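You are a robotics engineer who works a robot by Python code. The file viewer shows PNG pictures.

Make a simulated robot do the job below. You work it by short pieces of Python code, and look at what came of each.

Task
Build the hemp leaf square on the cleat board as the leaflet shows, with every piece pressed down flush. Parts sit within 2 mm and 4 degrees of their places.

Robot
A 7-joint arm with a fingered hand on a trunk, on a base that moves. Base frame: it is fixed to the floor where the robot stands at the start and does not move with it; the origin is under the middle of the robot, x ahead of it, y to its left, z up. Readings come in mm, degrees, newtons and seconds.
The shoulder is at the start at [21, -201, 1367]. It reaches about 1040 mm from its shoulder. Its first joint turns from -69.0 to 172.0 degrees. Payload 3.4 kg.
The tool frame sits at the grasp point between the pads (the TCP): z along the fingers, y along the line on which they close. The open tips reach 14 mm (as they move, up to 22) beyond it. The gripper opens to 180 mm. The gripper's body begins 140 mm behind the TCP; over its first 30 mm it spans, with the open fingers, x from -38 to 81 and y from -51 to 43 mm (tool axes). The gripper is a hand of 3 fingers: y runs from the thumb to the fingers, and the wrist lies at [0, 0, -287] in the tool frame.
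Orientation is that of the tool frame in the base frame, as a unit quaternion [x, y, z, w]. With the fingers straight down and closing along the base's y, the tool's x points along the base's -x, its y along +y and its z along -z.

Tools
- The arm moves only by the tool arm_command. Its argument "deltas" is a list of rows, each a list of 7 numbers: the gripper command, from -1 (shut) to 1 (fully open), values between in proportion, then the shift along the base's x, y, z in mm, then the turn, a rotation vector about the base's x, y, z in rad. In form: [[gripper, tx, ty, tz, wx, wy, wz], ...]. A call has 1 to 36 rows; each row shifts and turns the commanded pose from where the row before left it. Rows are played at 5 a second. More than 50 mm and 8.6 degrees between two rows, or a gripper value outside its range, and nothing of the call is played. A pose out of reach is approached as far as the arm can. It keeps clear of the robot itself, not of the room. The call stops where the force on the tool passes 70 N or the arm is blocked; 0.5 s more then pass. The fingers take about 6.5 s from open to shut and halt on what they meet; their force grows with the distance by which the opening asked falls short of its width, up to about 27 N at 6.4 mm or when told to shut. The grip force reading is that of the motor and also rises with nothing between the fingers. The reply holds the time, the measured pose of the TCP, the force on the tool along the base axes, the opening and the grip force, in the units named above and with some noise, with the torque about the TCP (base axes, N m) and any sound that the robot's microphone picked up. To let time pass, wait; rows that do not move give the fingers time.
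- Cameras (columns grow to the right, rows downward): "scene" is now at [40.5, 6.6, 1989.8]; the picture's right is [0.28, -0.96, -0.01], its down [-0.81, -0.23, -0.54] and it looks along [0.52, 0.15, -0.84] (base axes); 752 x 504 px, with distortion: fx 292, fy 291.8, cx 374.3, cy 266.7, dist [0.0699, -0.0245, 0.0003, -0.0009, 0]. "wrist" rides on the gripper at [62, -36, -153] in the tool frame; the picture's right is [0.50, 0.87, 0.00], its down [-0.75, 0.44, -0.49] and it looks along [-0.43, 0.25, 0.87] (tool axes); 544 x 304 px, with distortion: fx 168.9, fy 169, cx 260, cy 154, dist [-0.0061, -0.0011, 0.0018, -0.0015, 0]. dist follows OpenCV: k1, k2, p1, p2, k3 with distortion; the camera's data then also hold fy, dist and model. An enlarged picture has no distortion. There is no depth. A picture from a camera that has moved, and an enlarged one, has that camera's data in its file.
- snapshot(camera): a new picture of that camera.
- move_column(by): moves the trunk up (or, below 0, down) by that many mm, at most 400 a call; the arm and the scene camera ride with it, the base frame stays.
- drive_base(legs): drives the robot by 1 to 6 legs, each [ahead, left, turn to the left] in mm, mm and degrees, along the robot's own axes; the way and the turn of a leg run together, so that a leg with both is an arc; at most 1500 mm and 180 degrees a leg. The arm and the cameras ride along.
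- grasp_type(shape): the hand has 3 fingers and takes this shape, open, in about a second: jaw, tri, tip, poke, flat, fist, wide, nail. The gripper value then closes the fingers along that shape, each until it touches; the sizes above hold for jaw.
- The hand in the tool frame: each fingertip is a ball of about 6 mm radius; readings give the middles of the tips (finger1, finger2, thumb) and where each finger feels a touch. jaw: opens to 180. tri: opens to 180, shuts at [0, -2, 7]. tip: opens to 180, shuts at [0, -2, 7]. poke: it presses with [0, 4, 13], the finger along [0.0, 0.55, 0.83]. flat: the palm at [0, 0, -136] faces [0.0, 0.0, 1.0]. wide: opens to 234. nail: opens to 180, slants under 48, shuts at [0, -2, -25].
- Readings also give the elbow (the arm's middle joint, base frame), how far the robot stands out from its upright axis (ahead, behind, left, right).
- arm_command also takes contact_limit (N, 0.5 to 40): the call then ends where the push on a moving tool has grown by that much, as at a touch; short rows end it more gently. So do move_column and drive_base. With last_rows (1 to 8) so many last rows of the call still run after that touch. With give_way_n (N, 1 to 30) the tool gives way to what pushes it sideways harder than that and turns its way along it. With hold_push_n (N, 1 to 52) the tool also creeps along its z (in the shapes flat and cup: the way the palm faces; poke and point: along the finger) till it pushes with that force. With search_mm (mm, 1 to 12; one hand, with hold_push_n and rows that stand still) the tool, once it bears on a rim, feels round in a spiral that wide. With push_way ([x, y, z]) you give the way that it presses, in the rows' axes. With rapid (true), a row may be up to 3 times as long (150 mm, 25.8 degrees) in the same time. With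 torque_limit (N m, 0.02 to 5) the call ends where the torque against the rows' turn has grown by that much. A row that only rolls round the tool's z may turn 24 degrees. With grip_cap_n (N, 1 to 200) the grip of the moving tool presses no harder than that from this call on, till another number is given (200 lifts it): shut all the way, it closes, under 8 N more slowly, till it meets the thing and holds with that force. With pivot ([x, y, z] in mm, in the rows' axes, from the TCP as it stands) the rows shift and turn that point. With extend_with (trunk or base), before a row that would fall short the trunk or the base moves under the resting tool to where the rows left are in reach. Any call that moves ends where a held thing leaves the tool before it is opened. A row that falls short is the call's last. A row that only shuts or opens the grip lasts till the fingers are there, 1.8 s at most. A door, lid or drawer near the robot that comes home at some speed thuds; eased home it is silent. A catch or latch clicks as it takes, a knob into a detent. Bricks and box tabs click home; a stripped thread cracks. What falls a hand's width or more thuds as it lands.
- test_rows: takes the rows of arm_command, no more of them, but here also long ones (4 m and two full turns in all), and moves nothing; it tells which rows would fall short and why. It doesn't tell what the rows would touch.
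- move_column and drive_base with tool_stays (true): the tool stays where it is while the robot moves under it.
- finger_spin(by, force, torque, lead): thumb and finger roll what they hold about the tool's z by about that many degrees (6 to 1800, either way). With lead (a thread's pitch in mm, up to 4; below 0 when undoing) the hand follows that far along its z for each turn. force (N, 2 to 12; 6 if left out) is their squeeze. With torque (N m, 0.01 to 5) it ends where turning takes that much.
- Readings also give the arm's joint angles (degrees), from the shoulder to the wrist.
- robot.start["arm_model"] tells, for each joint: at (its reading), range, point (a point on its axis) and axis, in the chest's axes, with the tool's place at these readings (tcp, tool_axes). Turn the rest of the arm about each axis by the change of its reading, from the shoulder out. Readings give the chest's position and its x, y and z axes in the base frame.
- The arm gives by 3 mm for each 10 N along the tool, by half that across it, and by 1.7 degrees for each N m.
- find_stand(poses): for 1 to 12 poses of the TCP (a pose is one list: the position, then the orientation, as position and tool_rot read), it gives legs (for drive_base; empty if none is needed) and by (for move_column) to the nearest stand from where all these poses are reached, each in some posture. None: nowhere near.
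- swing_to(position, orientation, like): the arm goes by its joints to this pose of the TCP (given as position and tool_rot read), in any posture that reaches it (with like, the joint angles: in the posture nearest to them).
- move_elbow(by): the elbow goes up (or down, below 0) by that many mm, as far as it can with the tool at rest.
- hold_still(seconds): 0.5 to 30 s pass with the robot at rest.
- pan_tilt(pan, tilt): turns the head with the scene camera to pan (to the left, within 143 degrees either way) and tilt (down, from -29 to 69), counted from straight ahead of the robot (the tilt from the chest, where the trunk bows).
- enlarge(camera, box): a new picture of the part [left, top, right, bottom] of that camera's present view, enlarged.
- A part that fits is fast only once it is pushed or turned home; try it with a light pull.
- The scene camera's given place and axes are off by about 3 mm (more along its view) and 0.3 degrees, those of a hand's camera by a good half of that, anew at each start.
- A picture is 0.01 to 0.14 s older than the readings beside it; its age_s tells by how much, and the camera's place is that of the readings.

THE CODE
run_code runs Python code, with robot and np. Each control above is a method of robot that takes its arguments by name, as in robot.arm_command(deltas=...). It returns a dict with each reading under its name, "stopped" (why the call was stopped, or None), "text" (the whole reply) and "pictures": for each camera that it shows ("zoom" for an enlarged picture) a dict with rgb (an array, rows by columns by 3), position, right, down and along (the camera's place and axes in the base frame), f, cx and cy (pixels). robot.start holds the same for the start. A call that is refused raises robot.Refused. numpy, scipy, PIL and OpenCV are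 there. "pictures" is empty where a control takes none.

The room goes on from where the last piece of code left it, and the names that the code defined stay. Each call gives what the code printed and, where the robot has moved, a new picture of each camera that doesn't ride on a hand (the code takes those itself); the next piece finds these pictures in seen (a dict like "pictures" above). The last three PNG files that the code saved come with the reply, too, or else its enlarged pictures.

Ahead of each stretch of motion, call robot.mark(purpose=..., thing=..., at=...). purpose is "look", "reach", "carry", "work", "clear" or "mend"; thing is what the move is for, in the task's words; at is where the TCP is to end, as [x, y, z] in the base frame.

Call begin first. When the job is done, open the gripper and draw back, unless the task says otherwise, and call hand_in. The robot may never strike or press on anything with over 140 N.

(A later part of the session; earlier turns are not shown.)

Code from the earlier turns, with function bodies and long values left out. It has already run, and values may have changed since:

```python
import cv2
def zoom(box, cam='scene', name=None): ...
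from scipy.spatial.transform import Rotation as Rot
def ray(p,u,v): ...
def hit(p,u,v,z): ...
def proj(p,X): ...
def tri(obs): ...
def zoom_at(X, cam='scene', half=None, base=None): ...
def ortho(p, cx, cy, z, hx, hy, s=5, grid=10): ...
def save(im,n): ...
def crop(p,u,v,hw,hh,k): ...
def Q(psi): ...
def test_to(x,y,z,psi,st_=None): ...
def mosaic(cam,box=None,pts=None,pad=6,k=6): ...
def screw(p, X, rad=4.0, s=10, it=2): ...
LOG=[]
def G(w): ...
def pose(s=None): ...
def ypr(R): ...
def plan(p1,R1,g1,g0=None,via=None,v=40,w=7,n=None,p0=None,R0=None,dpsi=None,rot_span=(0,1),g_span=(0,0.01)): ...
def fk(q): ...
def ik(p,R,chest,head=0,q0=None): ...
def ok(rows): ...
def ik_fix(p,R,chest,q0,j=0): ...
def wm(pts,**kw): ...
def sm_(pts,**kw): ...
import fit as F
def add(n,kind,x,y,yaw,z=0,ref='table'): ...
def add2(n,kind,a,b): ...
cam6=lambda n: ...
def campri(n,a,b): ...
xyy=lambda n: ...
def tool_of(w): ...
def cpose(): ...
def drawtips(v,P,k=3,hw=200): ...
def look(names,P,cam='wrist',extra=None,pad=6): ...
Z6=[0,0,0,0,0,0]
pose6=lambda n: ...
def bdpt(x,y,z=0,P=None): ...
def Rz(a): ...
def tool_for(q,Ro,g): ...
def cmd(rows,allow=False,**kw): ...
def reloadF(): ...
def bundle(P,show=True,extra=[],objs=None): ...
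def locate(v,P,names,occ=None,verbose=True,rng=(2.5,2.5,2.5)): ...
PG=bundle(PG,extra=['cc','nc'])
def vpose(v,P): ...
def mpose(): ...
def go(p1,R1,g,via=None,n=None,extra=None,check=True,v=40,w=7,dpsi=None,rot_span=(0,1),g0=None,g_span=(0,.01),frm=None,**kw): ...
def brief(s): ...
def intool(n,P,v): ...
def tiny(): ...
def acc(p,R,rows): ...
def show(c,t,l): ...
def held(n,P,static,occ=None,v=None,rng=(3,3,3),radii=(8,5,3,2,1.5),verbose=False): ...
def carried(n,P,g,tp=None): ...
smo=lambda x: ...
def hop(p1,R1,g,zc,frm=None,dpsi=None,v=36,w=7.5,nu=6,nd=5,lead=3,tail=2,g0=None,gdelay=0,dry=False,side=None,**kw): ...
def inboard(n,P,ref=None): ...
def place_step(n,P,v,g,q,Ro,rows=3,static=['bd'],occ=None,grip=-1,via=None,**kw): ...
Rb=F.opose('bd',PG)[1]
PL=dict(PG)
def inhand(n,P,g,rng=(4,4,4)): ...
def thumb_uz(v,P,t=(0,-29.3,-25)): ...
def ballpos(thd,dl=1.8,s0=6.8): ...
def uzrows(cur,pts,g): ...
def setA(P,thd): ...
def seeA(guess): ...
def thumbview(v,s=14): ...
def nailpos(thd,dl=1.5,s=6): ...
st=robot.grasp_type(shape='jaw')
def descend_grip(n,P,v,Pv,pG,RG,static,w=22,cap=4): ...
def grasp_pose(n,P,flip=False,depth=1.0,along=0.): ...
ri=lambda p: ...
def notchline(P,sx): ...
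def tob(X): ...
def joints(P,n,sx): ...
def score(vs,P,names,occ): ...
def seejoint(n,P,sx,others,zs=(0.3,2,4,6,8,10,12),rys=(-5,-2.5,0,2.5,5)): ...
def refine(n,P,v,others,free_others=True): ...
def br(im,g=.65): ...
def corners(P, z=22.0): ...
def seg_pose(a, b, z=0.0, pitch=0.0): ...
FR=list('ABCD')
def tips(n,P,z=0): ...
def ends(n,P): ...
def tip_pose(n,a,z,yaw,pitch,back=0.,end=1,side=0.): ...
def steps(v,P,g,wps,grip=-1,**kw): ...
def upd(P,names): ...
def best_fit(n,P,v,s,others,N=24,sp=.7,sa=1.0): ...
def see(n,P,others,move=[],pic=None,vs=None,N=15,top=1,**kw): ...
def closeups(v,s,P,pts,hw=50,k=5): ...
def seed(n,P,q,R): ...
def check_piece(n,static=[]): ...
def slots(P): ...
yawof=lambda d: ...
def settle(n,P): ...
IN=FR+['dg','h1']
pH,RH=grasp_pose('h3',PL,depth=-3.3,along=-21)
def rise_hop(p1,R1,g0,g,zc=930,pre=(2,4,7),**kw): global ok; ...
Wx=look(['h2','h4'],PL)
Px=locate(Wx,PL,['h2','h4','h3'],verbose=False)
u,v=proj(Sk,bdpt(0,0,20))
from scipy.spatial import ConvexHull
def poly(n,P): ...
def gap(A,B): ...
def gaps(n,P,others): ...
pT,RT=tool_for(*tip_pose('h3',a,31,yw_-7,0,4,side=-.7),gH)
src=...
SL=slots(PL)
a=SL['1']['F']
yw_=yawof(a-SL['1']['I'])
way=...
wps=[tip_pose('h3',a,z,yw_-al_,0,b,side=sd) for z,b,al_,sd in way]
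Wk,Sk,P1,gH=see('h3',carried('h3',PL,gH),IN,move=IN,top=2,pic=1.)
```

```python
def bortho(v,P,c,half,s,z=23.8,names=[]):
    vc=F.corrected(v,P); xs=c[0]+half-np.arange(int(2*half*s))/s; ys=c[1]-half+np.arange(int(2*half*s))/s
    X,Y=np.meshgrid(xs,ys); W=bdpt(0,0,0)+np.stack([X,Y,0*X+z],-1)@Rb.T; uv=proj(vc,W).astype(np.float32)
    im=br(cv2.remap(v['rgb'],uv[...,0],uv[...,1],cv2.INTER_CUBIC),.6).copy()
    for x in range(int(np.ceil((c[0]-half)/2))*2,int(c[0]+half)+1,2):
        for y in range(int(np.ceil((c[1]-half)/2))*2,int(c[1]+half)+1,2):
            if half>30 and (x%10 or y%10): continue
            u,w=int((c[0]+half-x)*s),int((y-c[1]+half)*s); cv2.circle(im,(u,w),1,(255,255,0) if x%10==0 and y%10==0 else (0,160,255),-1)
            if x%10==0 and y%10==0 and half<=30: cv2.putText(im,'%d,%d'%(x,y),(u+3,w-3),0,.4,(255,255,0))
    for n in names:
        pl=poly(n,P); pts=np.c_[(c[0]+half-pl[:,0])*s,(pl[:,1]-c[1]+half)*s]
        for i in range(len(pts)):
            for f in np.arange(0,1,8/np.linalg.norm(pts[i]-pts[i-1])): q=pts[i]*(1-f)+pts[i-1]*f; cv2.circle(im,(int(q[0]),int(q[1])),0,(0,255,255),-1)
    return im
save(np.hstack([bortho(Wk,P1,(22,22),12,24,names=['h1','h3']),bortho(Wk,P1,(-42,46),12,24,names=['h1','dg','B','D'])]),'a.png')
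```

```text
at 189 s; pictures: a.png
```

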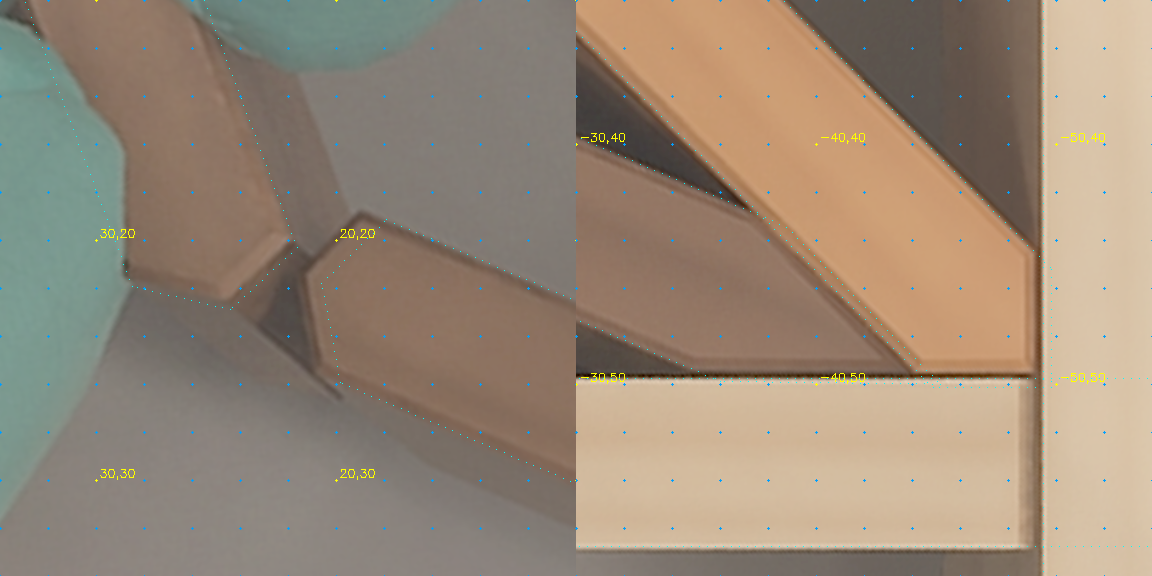

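```python
upd(P1,FR); PL.update({k:x for k,x in seed('h1',PL,*seg_pose((-44.3,49.55),(21.5,21.3))).items() if k.startswith('h1.')})
cs=corners(PL); PL.update({k:x for k,x in seed('dg',PL,*seg_pose(cs[1,-1],cs[-1,1])).items() if k.startswith('dg.')})
SL=slots(PL); a=SL['1']['F']; y2=yawof(a-np.array([21.95,21.6]))
tp=steps(Wk,P1,gH,[tip_pose('h3',a,z,y2-al_,0,b) for z,b,al_ in ((1.7,.3,1.6),(1.1,.1,.7),(.5,0,0),(-.3,0,0))],contact_limit=3,allow=True)
Wk,Sk,P1,gH=see('h3',seed('h3',PL,*tip_pose('h3',a,0.3,y2,0,0.3)),IN,move=FR)
save(np.hstack([bortho(Wk,P1,(22,22),12,24,names=['h1','h3']),bortho(Wk,P1,(46,-42),12,24,names=['h3','dg','A','C'])]),'a.png')
```

```text
t 190.3 pos [505.0, -77.5, 900.1] ypr [17.02 -3.21 -0.25] F [-0.2, -0.3, 0.3] w 7.9 gf 4.3 tips [[6.4, 5.6, 6.2], [-5.6, 4.7, 6.4], [0.0, -10.4, 7.3]] stop None {'touch': [[4.2, 1.2, 7.3], [-3.4, 1.1, 6.2], [0.1, -5.4, 6.7]]}
0.948 h3 bottom tips +x [ 50.27 -44.77   0.67] -x [22.84 21.31 -0.3 ] yaw,pitch,roll [-67.45  -0.77   0.18]
h3 top centre in tool [-20.26  -2.83   2.54] axis [-57.28  -0.6   -1.24] up [  1.27  -3.25 -57.19]
at 190 s; pictures: scene, t.png, a.png
```

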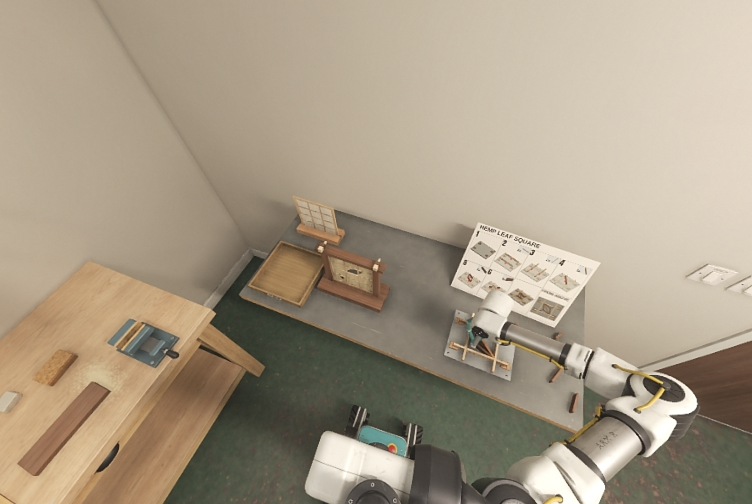

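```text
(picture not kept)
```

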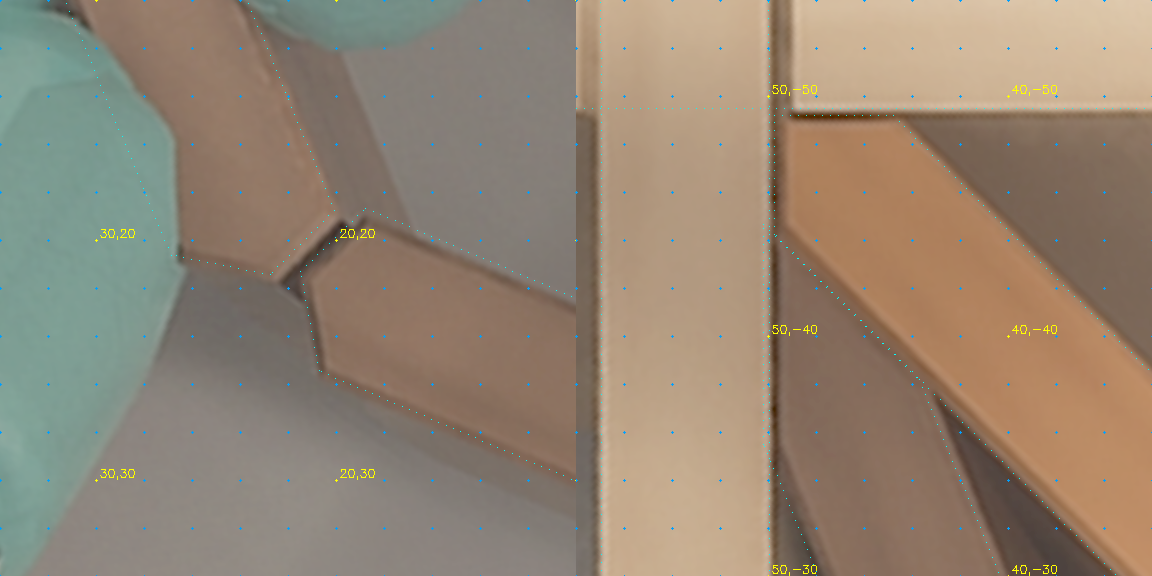

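```python
upd(P1,FR)
def setseg(n,a,b): PL.update({k:x for k,x in seed(n,PL,*seg_pose(a,b)).items() if k.startswith(n+'.')})
setseg('h3',(49.7,-44.3),(22.4,21.7))
robot.mark(purpose='clear',thing='second hinge piece',at=ri(mpose()[0]+[0,0,30]))
cmd([[G(17)]+Z6])
Wk,Sk,P1,gH=see('h3',PL,IN,move=FR,N=3); assert abs(P1['h3.rx'])<2.5
IN=FR+['dg','h1','h3']
pH,RH=grasp_pose('h2',PL,depth=-3.3,along=-21)
robot.mark(purpose='reach',thing='third hinge piece',at=ri(pH))
rise_hop(pH+[0,0,17],RH,G(17),G(26))
Wk,P1=check_piece('h2',[])
Sk=look(['bd'],PL,'scene'); Ps=locate(Sk,PL,['bd'],occ=IN,verbose=False); save(bortho(Sk,Ps,(0,0),62,6,names=['h1','h3']),'a.png')
```

```text
t 191.9 pos [505.1, -77.9, 899.6] ypr [17.02 -3.21 -0.25] F [-0.58, -0.59, 0.62] w 14.8 gf 0.0 tips [[10.8, 6.9, 5.8], [-8.2, 6.1, 4.7], [0.0, -14.9, 7.7]] stop None {'touch': [None, [-15.5, 13.9, 6.1], None]}
0.994 h3 bottom tips +x [ 50.12 -44.41  -0.14] -x [21.38 21.11 -0.1 ] yaw,pitch,roll [-66.32   0.03   0.34]
h3 top centre in tool [-20.34  -3.23   2.34] axis [-57.29   0.59  -0.5 ] up [  0.47  -3.45 -57.19]
t 196.1 pos [449.2, -356.6, 906.4] ypr [-31.69  -0.33   0.09] F [0.0, -0.8, 0.1] w 25.4 gf 0.1 tips [[15.5, 9.6, 6.7], [-17.0, 10.2, 6.6], [-0.3, -18.9, 6.8]] stop None {}
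  err [-1.78  0.42 -0.32] q [91.4, 79.7, -117.8, 105.3, 82.2, -64.7, -31.0]
n 385 rms 0.130 h2.x=466.41(0.24) h2.y=-371.57(0.16) h2.yaw=-31.92(0.07) tmpL=71.32(0.58) tmpa=8.28(0.70) tmpb=1.89(0.11) tmpdb=-0.49(0.06)
h2 top centre in tool [-22.44  -3.77  20.56] axis [-57.3   -0.1   -0.04] up [  0.04  -0.21 -57.3 ]
at 196 s; pictures: scene, t.png, a.png
```

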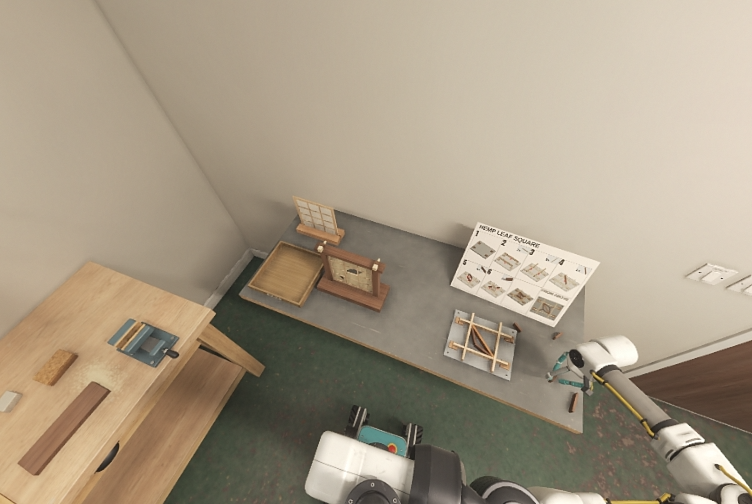

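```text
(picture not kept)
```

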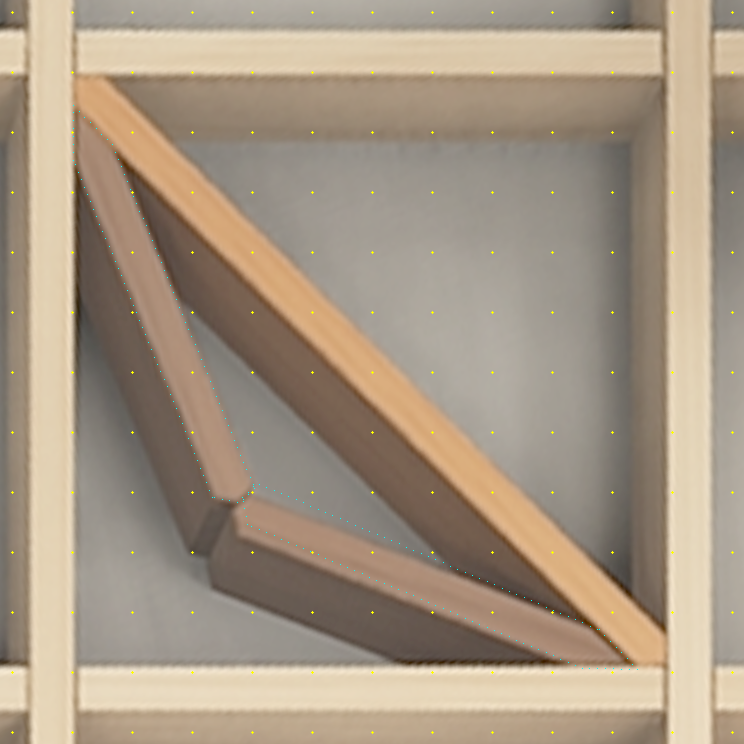

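```python
setseg('h1',(-43.9,49.5),(22.6,23.2)); setseg('h3',(49.7,-44.3),(22.2,21.7))
SL=slots(PL); a=SL['2']['F']; yw_=yawof(a-SL['2']['I'])
gH=descend_grip('h2',PL,Wk,P1,pH,RH,[])
robot.mark(purpose='carry',thing='third hinge piece',at=ri(tool_for(*tip_pose('h2',a,0,yw_,0),gH)[0]))
def expect(g): return (Rot.from_euler('x',-2,degrees=True).apply(g[0]-[0,-4,7])+[0,-3.6,7],Rot.from_euler('x',-2,degrees=True)*g[1])
gH=expect(gH); print(gH[1].apply([0,0,57.3]))
pT,RT=tool_for(*tip_pose('h2',a,30,yw_,0,6),gH)
hop(pT,RT,-1,945,frm=(pH,RH),nu=7,lead=5,nd=3,tail=1,v=30)
Wk,Sk,P1,gH=see('h2',carried('h2',PL,gH),IN,move=FR,sa=2,top=2)
save(bortho(Wk,P1,(0,0),62,7,names=['h1','h3','dg']),'a.png')
```

```text
t 197.2 pos [449.6, -357.8, 888.9] ypr [-31.69  -0.06  -0.22] F [0.2, 0.1, 1.1] w 21.9 gf 0.0 tips [[14.9, 8.7, 7.4], [-15.1, 9.3, 6.1], [0.2, -16.9, 6.7]] stop None {}
  err [-0.56 -0.68 -1.2 ] [-0.03 -0.21  0.21] q [89.4, 78.8, -118.2, 103.8, 81.7, -61.9, -31.1]
h2 top centre in tool [-20.7   -3.52   3.33] axis [-57.3   -0.14   0.16] up [ -0.16   0.08 -57.3 ]
  residual [0.05 0.6  0.02]
t 199.0 pos [450.6, -357.1, 888.8] ypr [-31.69  -0.06  -0.22] F [0.1, -0.01, -0.06] w 5.4 gf 4.1 tips [[7.0, 4.3, 7.4], [-5.8, 3.4, 6.3], [0.8, -12.4, 7.1]] stop None {'touch': [[3.0, 0.6, 7.4], [-3.0, 0.5, 6.6], [-0.2, -7.5, 7.3]]}
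[  0.    -2.   -57.27]
t 204.4 pos [532.0, -123.2, 930.5] ypr [61.49 -0.56 -1.53] F [0.7, 0.3, 0.4] w 5.0 gf 4.1 tips [[4.9, 4.1, 6.9], [-5.2, 2.4, 6.6], [-0.3, -12.6, 7.5]] stop None {'touch': [[3.5, -0.4, 6.8], [-3.5, 0.3, 6.8], [0.1, -8.7, 6.7]]}
  err [ 1.44  0.16 -0.37] [ 0.4   0.23 -0.07] q [93.1, 56.0, -116.6, 112.2, 79.9, -66.9, -93.4]
  alt 1.105 h2 bottom tips +x [ 38.1  -52.65  29.91] -x [-26.21 -21.34  31.64] yaw,pitch,roll [-25.96   1.38  -0.7 ]
1.147 h2 bottom tips +x [ 38.38 -52.7   30.5 ] -x [-25.94 -21.35  30.7 ] yaw,pitch,roll [-25.99   0.16  -0.36]
h2 top centre in tool [-21.01  -5.42   3.43] axis [-57.2   -3.36   0.46] up [ -0.39  -1.24 -57.29]
at 204 s; pictures: scene, t.png, a.png
```

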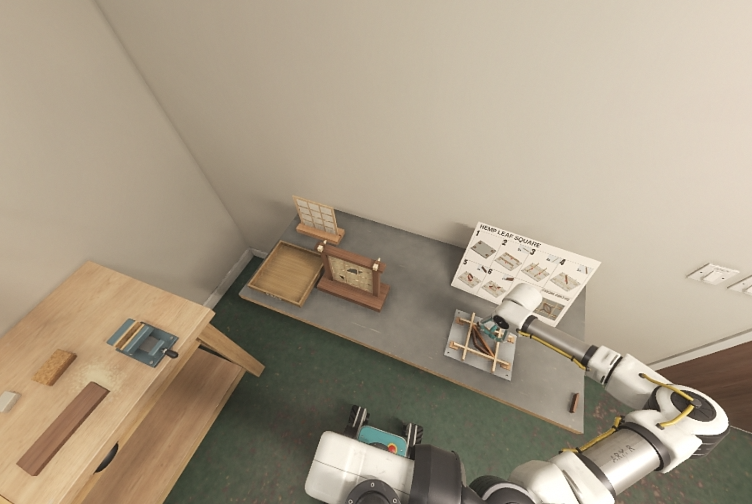

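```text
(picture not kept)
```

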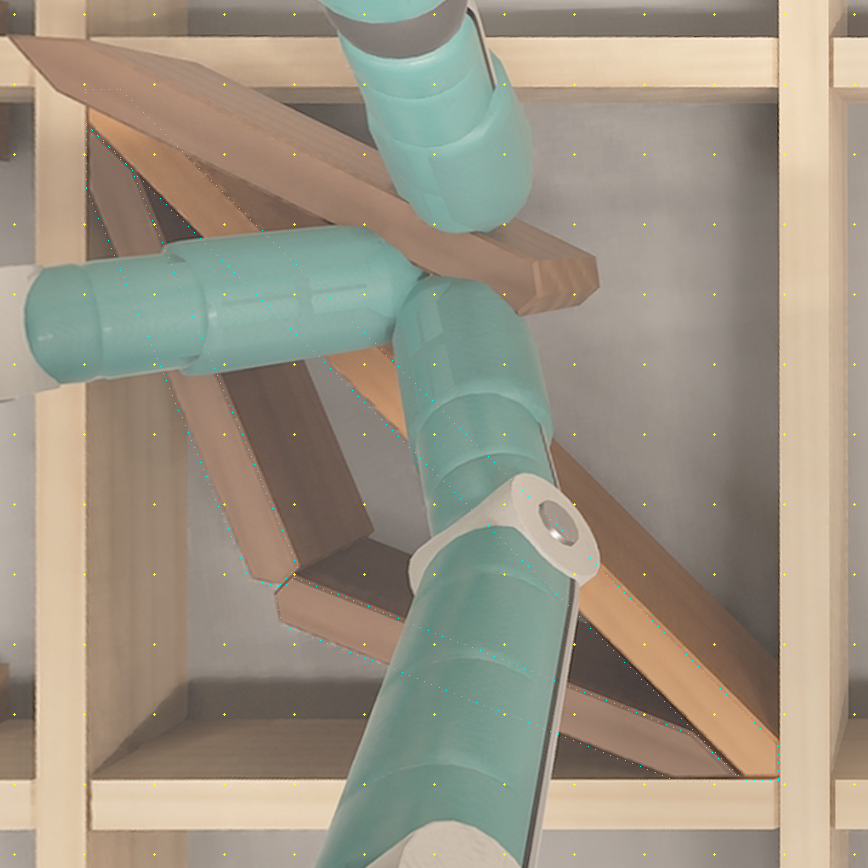

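```python
upd(P1,FR); SL=slots(PL); a=SL['2']['F']; yw_=yawof(a-SL['2']['I']); print(SL['2'])
tp=steps(Wk,P1,gH,[tip_pose('h2',a,z,yw_,0,b) for z,b in ((29,6),(26,6),(21,6),(15,6),(10,5.5),(5.5,4.5),(2.5,3),(1.5,1.3))],contact_limit=3,allow=True)
Wk,Sk,P1,gH=see('h2',carried('h2',PL,gH),IN,move=FR,top=2)
save(np.hstack([bortho(Wk,P1,(-22,-22),12,18,z=23.8+tips('h2',P1)[1][2],names=['h2']),bortho(Wk,P1,(42,-46),12,18,names=['h2','dg','A','C'])]),'a.png')
```

```text
{'F': array([ 44.84, -49.78]), 'N': array([-49.39,  44.35]), 'C': array([-49.26, -49.69]), 'I': array([-21.76, -22.17])}
t 206.5 pos [531.4, -120.7, 901.8] ypr [64.84 -0.41 -1.49] F [-0.5, -0.5, -0.4] w 5.1 gf 4.0 tips [[4.9, 4.1, 6.9], [-5.2, 2.4, 6.6], [0.3, -11.6, 6.8]] stop None {'touch': [[3.5, 0.1, 7.0], [-4.4, 0.1, 7.1], [-0.5, -8.6, 7.1]]}
  alt 1.205 h2 bottom tips +x [ 42.53 -48.7    1.25] -x [-23.66 -21.53   0.97] yaw,pitch,roll [-22.32  -0.22  -0.35]
1.208 h2 bottom tips +x [ 42.52 -48.7    1.29] -x [-23.67 -21.53   1.  ] yaw,pitch,roll [-22.32  -0.23  -0.36]
h2 top centre in tool [-20.93  -5.2    3.34] axis [-57.21  -3.14   0.13] up [ -0.07  -1.13 -57.29]
at 206 s; pictures: scene, t.png, a.png
```

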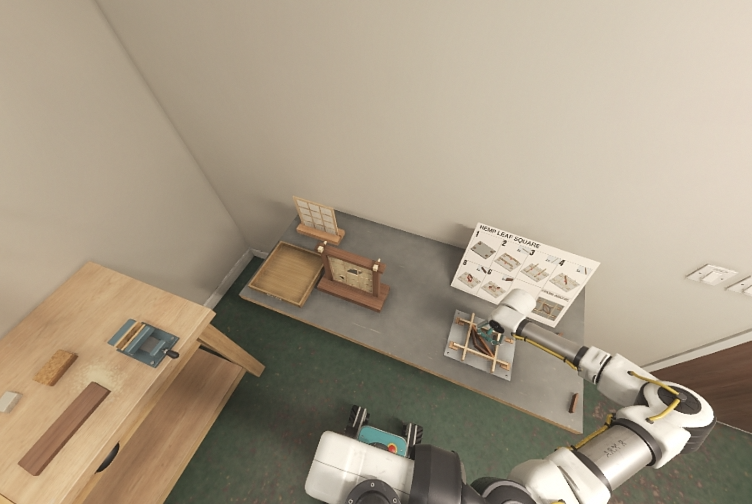

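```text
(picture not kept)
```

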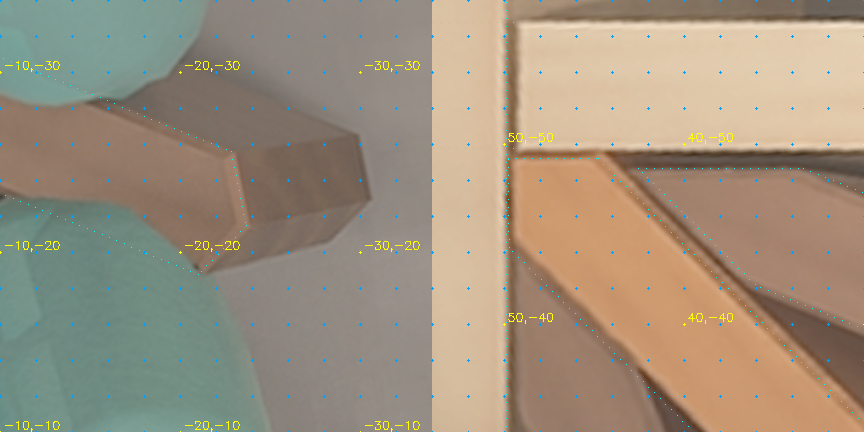

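```python
y2=yawof(a-(SL['2']['I']+[.4,.4]))
tp=steps(Wk,P1,gH,[tip_pose('h2',a,z,y2,0,b) for z,b in ((.9,1.2),(.6,0),(-.4,-.15))],contact_limit=3,allow=True)
Wk,Sk,P1,gH=see('h2',seed('h2',PL,*tip_pose('h2',a,0.2,y2,0,0.3)),IN,move=FR)
save(np.hstack([bortho(Wk,P1,(-22,-22),12,18,names=['h2']),bortho(Wk,P1,(42,-46),12,18,names=['h2','dg','A','C'])]),'a.png')
```

```text
t 207.4 pos [532.3, -117.8, 900.6] ypr [64.27 -0.32 -1.42] F [0.1, -0.6, 0.4] w 5.1 gf 3.5 tips [[4.9, 4.1, 6.9], [-5.2, 2.4, 6.6], [0.3, -11.6, 6.8]] stop None {'touch': [[4.9, 0.1, 7.2], [-3.5, 0.7, 7.1], [0.9, -7.4, 6.8]]}
1.152 h2 bottom tips +x [ 45.84 -49.88   0.32] -x [-20.19 -22.31   0.07] yaw,pitch,roll [-22.67  -0.2   -0.04]
h2 top centre in tool [-20.73  -5.17   3.25] axis [-57.22  -2.96   0.16] up [ -0.09  -1.35 -57.28]
at 207 s; pictures: scene, t.png, a.png
```

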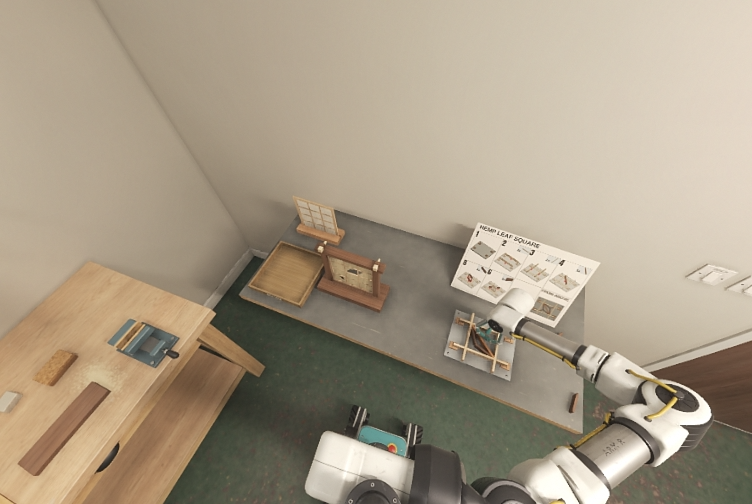

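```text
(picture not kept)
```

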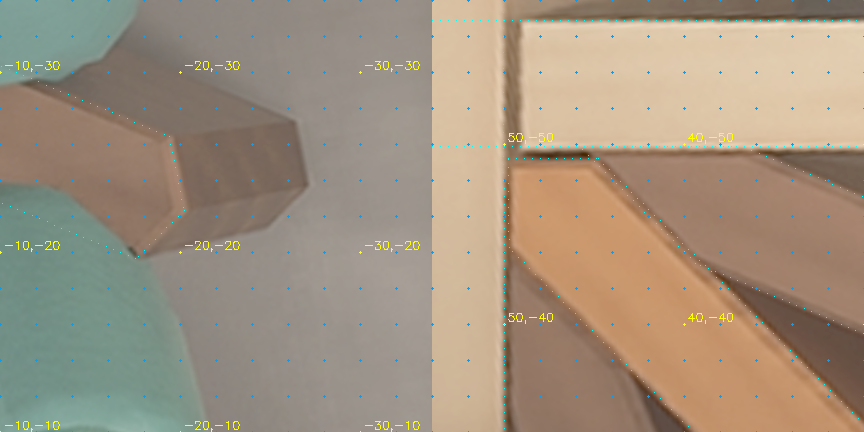

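```python
d=Rb@np.array([-.8,.5,0])
cmd([[-1,d[0],d[1],-.2,0,0,0]])
robot.mark(purpose='clear',thing='third hinge piece',at=ri(mpose()[0]+[0,0,30]))
cmd([[G(17)]+Z6])
Wk,Sk,P1,gH=see('h2',P1,IN,move=FR,N=6); assert abs(P1['h2.rx'])<2.5
im1=bortho(Wk,P1,(0,0),62,6,names=['h2'])
upd(P1,FR); settle('h2',P1); IN=FR+['dg','h1','h3','h2']
pH,RH=grasp_pose('h4',PL,depth=-3.3,along=-21)
robot.mark(purpose='reach',thing='fourth hinge piece',at=ri(pH))
rise_hop(pH+[0,0,17],RH,G(17),G(26))
Wk,P1=check_piece('h4',[])
Sk=look(['bd'],PL,'scene'); Ps=locate(Sk,PL,['bd'],occ=IN,verbose=False); save(np.hstack([im1,bortho(Sk,Ps,(0,0),62,6,names=['h1','h3','h2'])]),'a.png')
```

```text
t 207.7 pos [532.4, -117.8, 900.6] ypr [64.27 -0.32 -1.42] F [0.1, -1.3, -0.3] w 5.2 gf 3.8 tips [[4.9, 4.1, 6.9], [-5.2, 2.4, 6.6], [0.3, -11.6, 6.8]] stop None {'touch': [[3.6, -0.3, 7.7], [-4.1, -1.0, 7.1], [-1.1, -7.9, 6.7]]}
t 208.9 pos [532.2, -116.7, 899.4] ypr [64.27 -0.32 -1.42] F [-0.15, -0.45, 0.07] w 14.0 gf 0.0 tips [[9.8, 6.3, 8.3], [-9.4, 5.4, 6.9], [0.0, -16.2, 8.6]] stop None {'touch': [None, [-15.7, 13.4, 7.0], [-4.3, -26.0, 5.1]]}
1.160 h2 bottom tips +x [ 45.64 -49.62   0.23] -x [-20.81 -23.11   0.03] yaw,pitch,roll [-21.75  -0.16   0.25]
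h2 top centre in tool [-21.25  -5.36   2.72] axis [-57.26  -2.06   0.19] up [ -0.13  -1.67 -57.28]
t 214.4 pos [369.9, -414.0, 907.7] ypr [-16.8    0.28   0.31] F [-0.2, -0.6, -0.4] w 26.2 gf 0.0 tips [[17.4, 9.6, 8.0], [-16.5, 9.9, 6.3], [0.0, -19.7, 7.0]] stop None {}
  err [-0.19 -0.56  0.91] q [87.9, 92.2, -114.3, 109.1, 80.7, -65.2, -54.3]
n 391 rms 0.122 h4.x=389.83(0.40) h4.y=-423.29(0.14) h4.yaw=-16.97(0.08) tmpL=72.95(0.85) tmpa=9.80(0.98) tmpb=1.89(0.12) tmpdb=0.41(0.07)
h4 top centre in tool [-20.36  -4.34  21.54] axis [-57.3    0.04  -0.4 ] up [  0.4    0.18 -57.3 ]
at 214 s; pictures: scene, t.png, a.png
```

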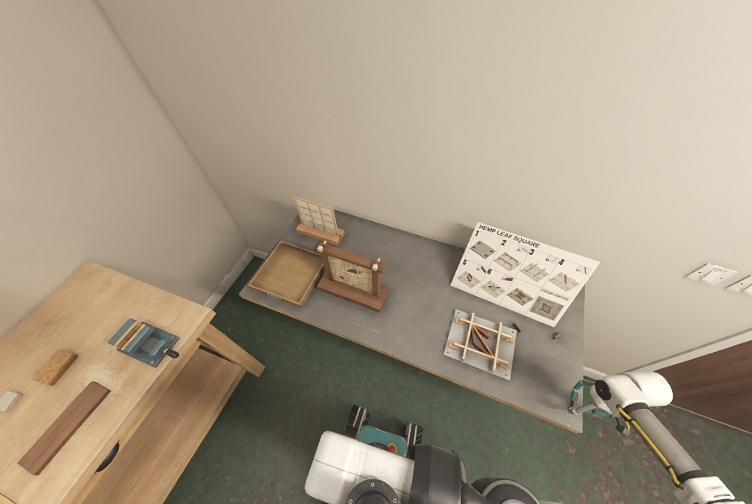

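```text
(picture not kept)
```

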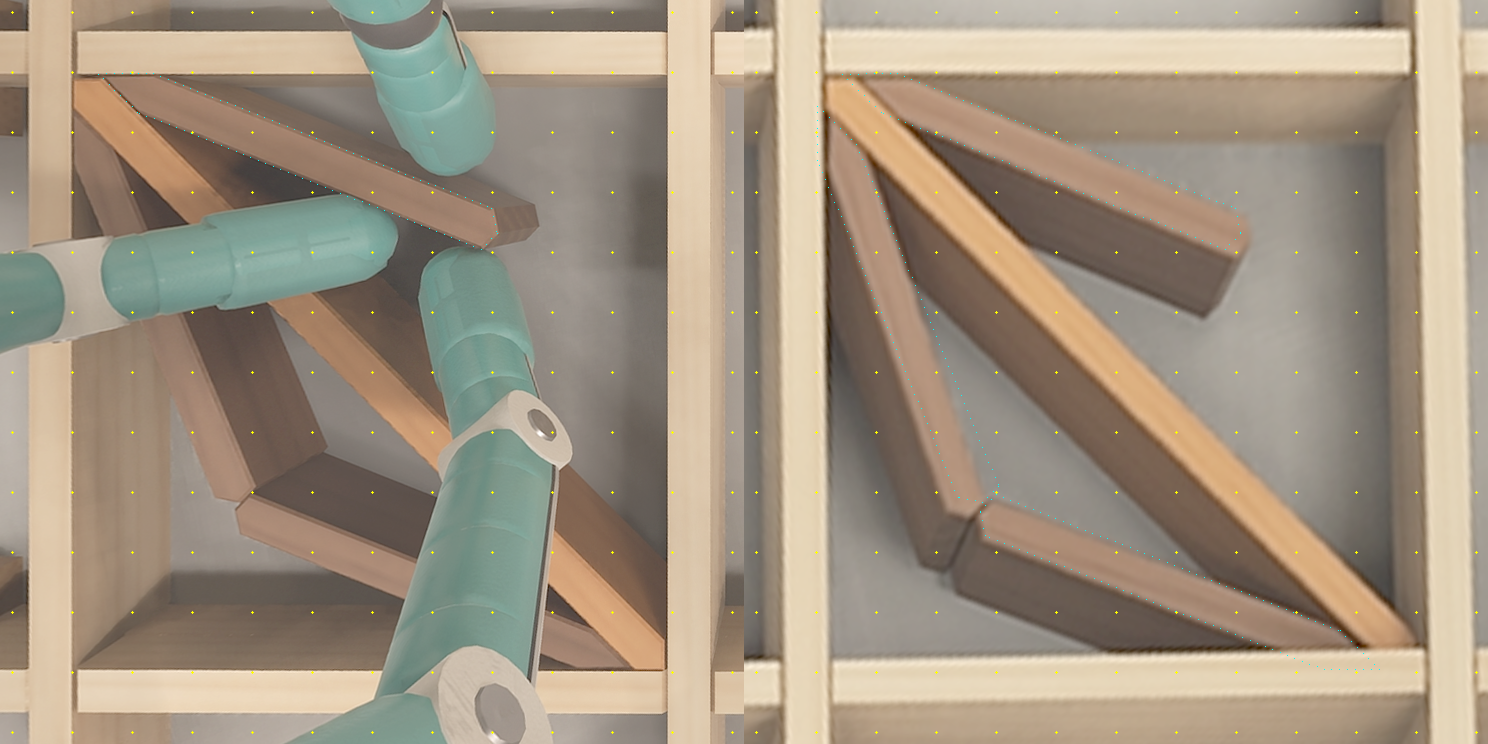

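```python
Wk4,Pk4=Wk,P1
Wx=look(['bd'],PL,extra=[bdpt(0,100,40)]); Px=locate(Wx,Ps,['bd'],occ=IN)
u,v=proj(Sk,bdpt(0,0,20)); save(crop(Sk,u,v,220,190,2.5),'a.png'); save(cv2.resize(Wx['rgb'],None,fx=.8,fy=.8,interpolation=cv2.INTER_AREA),'b.png')
print(LOG[-1][2]['text'][-400:])
```

```text
n 526 rms 0.285 W111.0=0.46(0.13) W111.1=0.71(0.13) W111.2=0.34(0.20) W111.3=-0.04(0.03) W111.4=0.01(0.02) W111.5=-0.09(0.02)
-114.3, 109.1, 80.7, -65.2, -54.3]
elbow: [38.3, -416.5, 1352.9]
joints allow a turn about the tool's z of: [220.0, -110.0]
trunk travel left (down, up): [-473.0, 69.0]
robot x, y, heading: [4.7, 167.7, -0.1]
stands out: [439.0, 282.0, 270.0, 661.0]
chest position: [5.2, 159.1, 1367.7]
chest axes: [[1.0, -0.0033, -0.0038], [0.0033, 1.0, 0.0065], [0.0038, -0.0065, 1.0]]
head pan, tilt: [16.0, 57.4]
at 214 s; pictures: a.png, b.png
```

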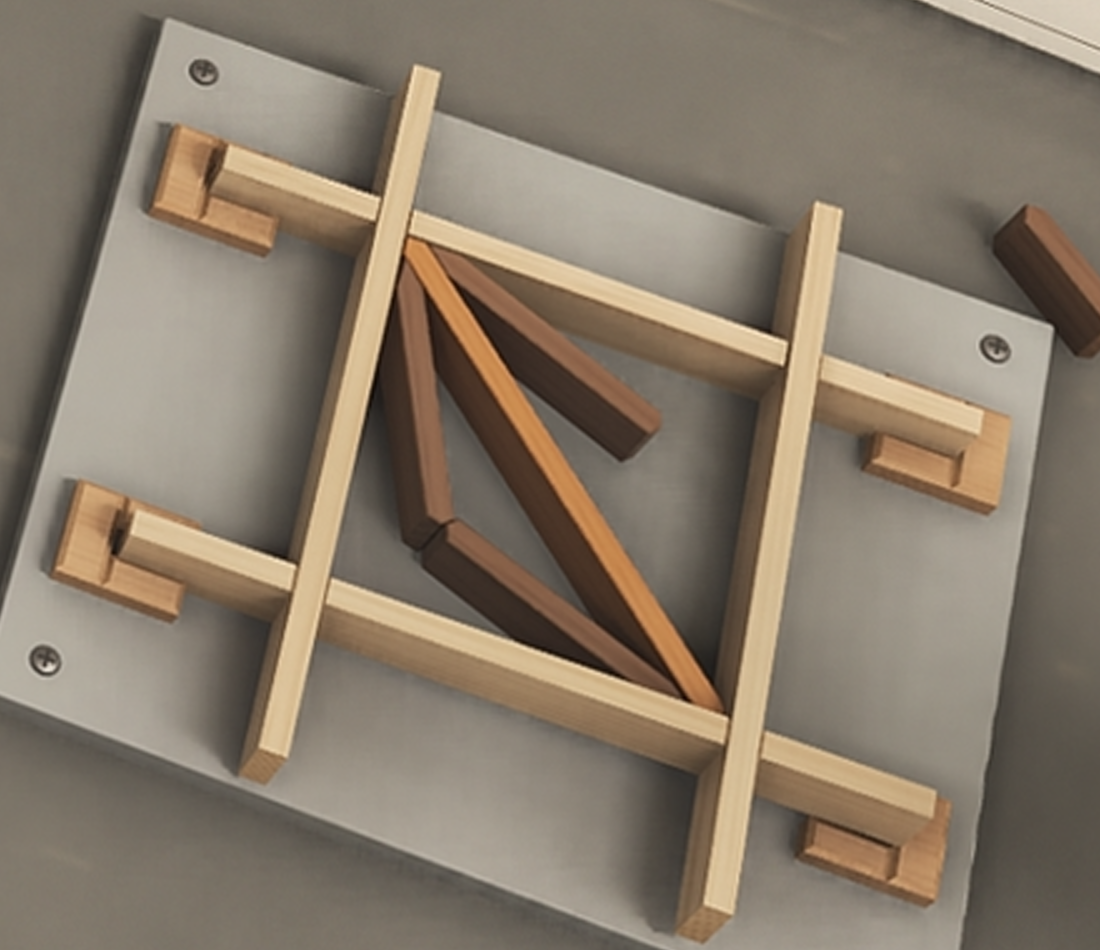

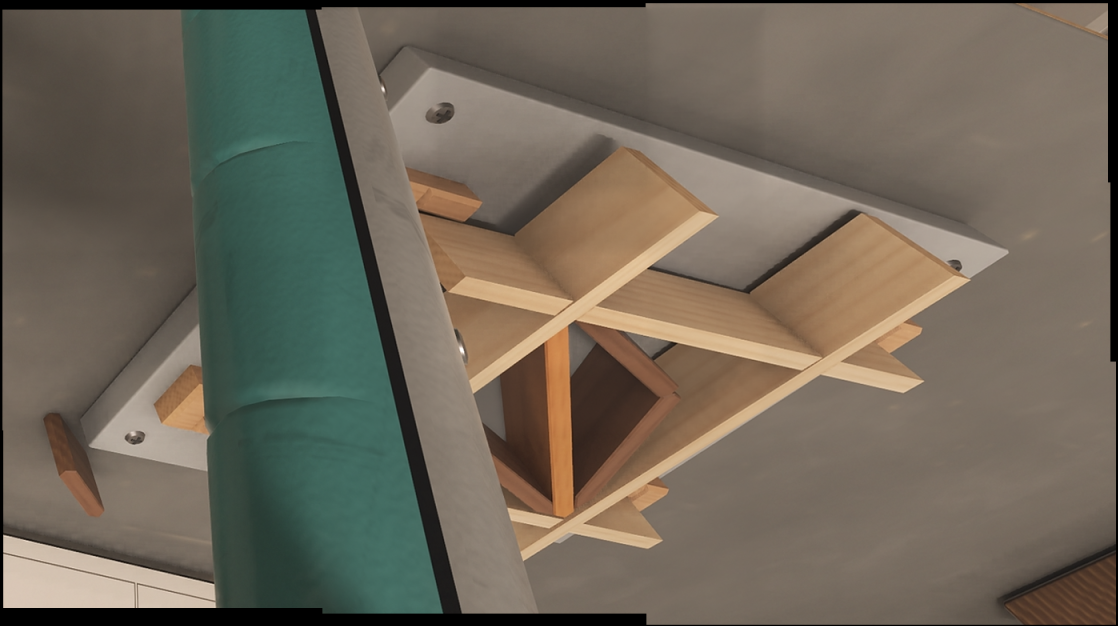

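```python
def frame_at(P,dx,dy,dz,rx,ry,rz,base=None):
    base=base or PL; R=Rot.from_matrix(Rb)*Rot.from_rotvec(np.radians([rx,ry,rz]))*Rot.from_matrix(Rb).inv(); o=bdpt(0,0,.3)
    for n in FR:
        q,M=F.opose(n,base); P=seed(n,P,o+R.apply(q-o)+Rb@[dx,dy,dz],R*Rot.from_matrix(M))
    return P
res=[]
for rx in (0.8,1.5,2.2):
  for ry in (0.5,1.2,2):
    dz=max(0,53*np.radians(rx)+98*np.radians(ry)+.6)
    Q_=frame_at(Px,-1,0,dz,rx,ry,0)
    Q_=F.fit(Q_,[(Wx,FR),(Sk,FR)],sum([pose6(n) for n in FR],[]),radii=(8,5,3,2,1.5),occ=IN+['bd'],verbose=False,prior={k:(Q_[k],1) for n in FR for k in pose6(n)})
    res.append((score([Wx,Sk],Q_,FR,IN+['bd']),Q_))
res.sort(key=lambda x:-x[0]); print([round(r[0],3) for r in res]); Pf=res[0][1]
def strip_ends(P):
    for n in FR:
        q,M=F.opose(n,P); print(n,tob(q+M@[98,0,0])-[0,0,.3],tob(q+M@[-98,0,0])-[0,0,.3],'roll %.1f'%P[n+'.rx'])
strip_ends(Pf)
for n,z in (('dg',2),('h1',0),('h3',0),('h2',0)):
    Q_=dict(Pf); Q_[n+'.z']+=z
    if n=='h3': Q_=seed(n,Q_,*seg_pose((48.5,-43),(25,24)))
    r=best_fit(n,Q_,Sk,Wx,[o for o in IN if o!=n],N=18,sp=1,sa=1.5); Pf=r[0][1]; print('%.2f'%r[0][0],end=' '); ends(n,Pf)
save(F.overlay(Sk,Pf,IN,3,occ=['bd']),'a.png'); save(F.overlay(Wx,Pf,IN,1.2,occ=['bd'],box=[500,150,1250,720]),'b.png')
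```

```text
[np.float64(1.614), np.float64(1.56), np.float64(1.559), np.float64(1.516), np.float64(1.515), np.float64(1.514), np.float64(1.512), np.float64(1.503), np.float64(1.45)]
A [ 97.73 -53.14   0.09] [-98.27 -52.73   0.53] roll 1.1
B [-99.45  52.94   8.85] [96.35 53.06 -0.12] roll -1.5
C [ 52.81 -98.02   0.1 ] [50.98 97.95  2.84] roll -1.4
D [-53.43 -97.65   0.06] [-55.13  98.13   9.26] roll -1.8
1.50 dg bottom tips +x [ 49.33 -49.93  -0.26] -x [-49.91  48.47   0.23] yaw,pitch,roll [-44.76   0.2    0.08]
1.36 h1 bottom tips +x [-43.68  49.19   0.41] -x [23.17 23.7  -0.06] yaw,pitch,roll [159.13  -0.38  -0.24]
1.25 h3 bottom tips +x [ 47.32 -44.22   0.27] -x [24.64 23.64 -0.18] yaw,pitch,roll [-71.52  -0.35  -0.23]
1.20 h2 bottom tips +x [ 43.83 -49.21   1.37] -x [-22.26 -21.8    0.41] yaw,pitch,roll [-22.53  -0.76  -0.41]
at 214 s; pictures: a.png, b.png
```

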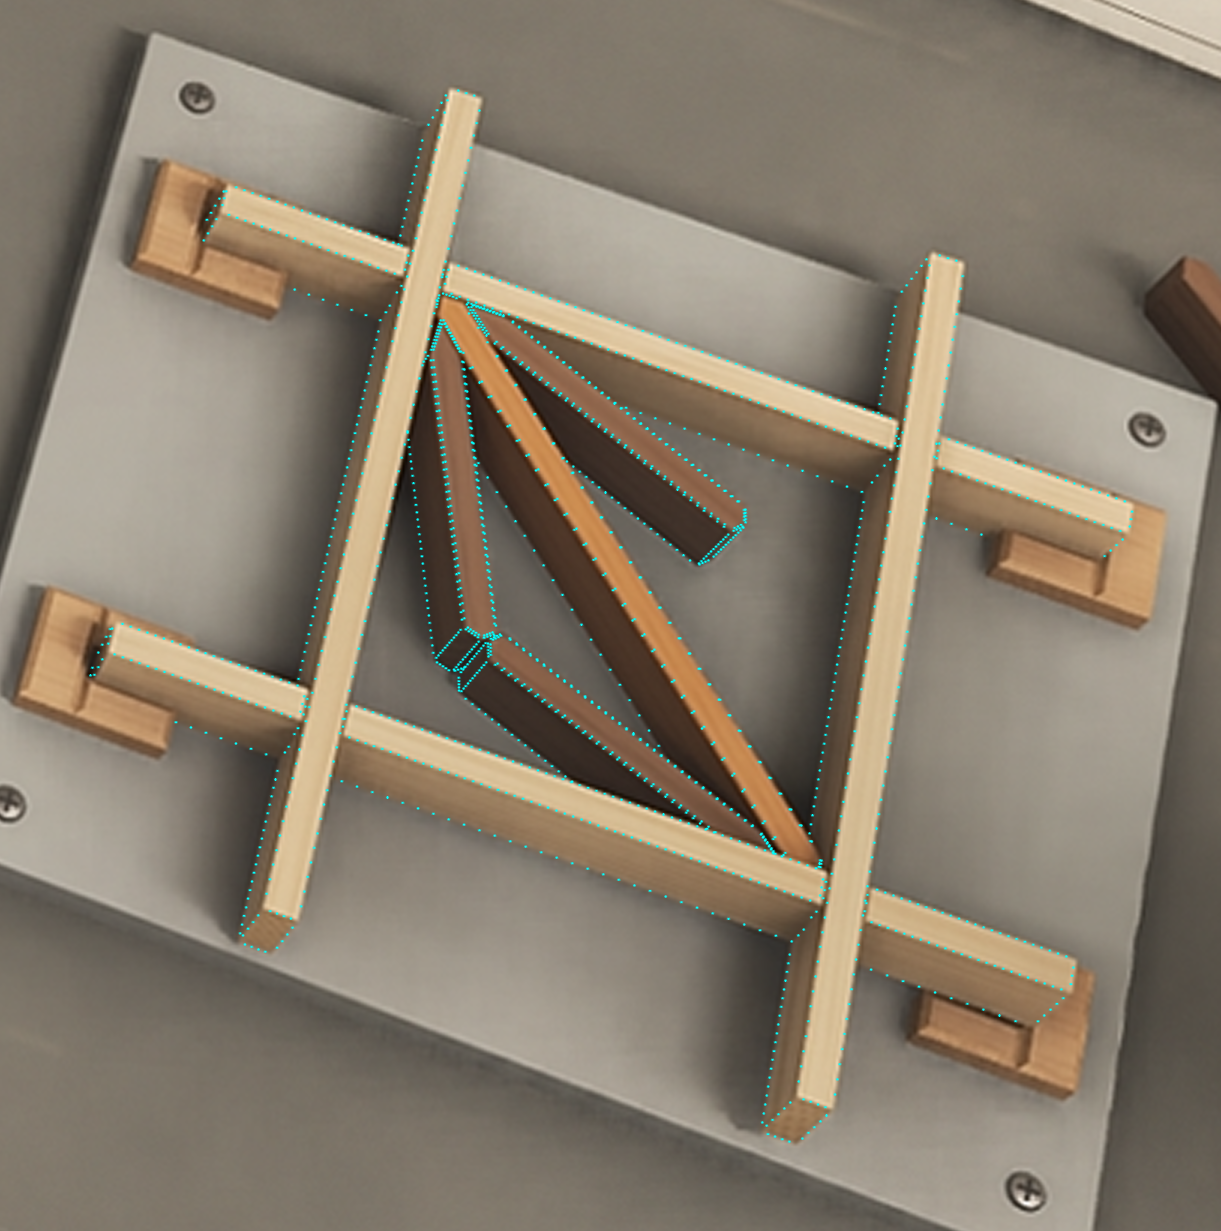

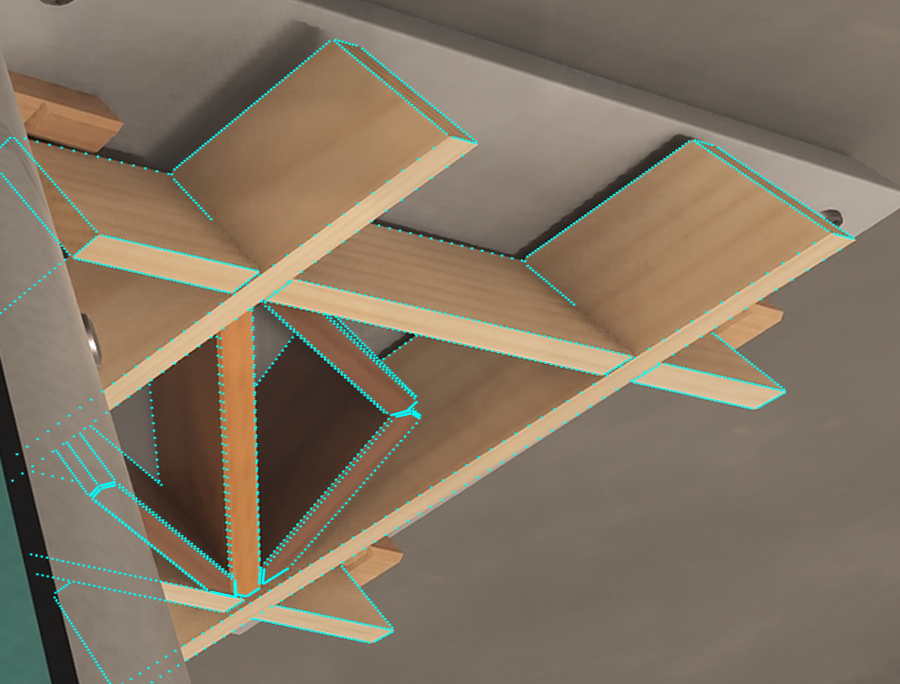

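```python
RP=Q(PG['bd.yaw']-90); zj=.3+23.5+7.0
pP=bdpt(-53.8-2.5,52,zj+13.5)
robot.mark(purpose='mend',thing='frame, near-right joint',at=ri(pP-[0,0,7]))
hop(pP+[0,0,5],RP,-1,935,nu=4,lead=1,nd=3,tail=1)
Wk=look(['bd'],PL); P1=locate(Wk,Pf,['bd'],occ=IN); print(tob(vpose(Wk,P1)[0]))
P2=F.fit(P1,[(Wk,FR)],sum([pose6(n) for n in FR],[]),radii=(5,3,2),occ=IN+['bd'],verbose=False,prior={k:(P1[k],.5) for n in FR for k in pose6(n)}); strip_ends(P2)
save(bortho(Wk,P1,(0,0),62,7),'a.png')
```

```text
t 217.8 pos [453.9, -160.2, 921.9] ypr [-5.96 -0.01 -0.11] F [0.1, 0.8, -0.2] w 0.0 gf 2.8 tips [[3.6, 3.0, 8.9], [-6.1, 2.9, 7.5], [0.3, -4.6, 6.7]] stop None {}
  err [ 1.29 -0.   -1.3 ] [-0.04 -0.13 -0.07] q [90.2, 67.8, -116.7, 122.9, 74.4, -68.0, -25.8]
n 984 rms 0.256 W112.0=-0.19(0.09) W112.1=-0.22(0.12) W112.2=0.17(0.05) W112.3=-0.04(0.03) W112.4=0.09(0.02) W112.5=0.02(0.01)
[-55.73  50.69  48.26]
A [ 97.63 -52.81   0.21] [-98.37 -52.81   0.23] roll 1.3
B [-99.95  53.07   8.73] [95.85 53.13 -0.1 ] roll -1.5
C [ 52.73 -97.91   0.1 ] [50.93 98.06  2.86] roll -1.4
D [-53.48 -97.62   0.1 ] [-55.17  98.17   9.13] roll -1.6
at 218 s; pictures: scene, a.png
```

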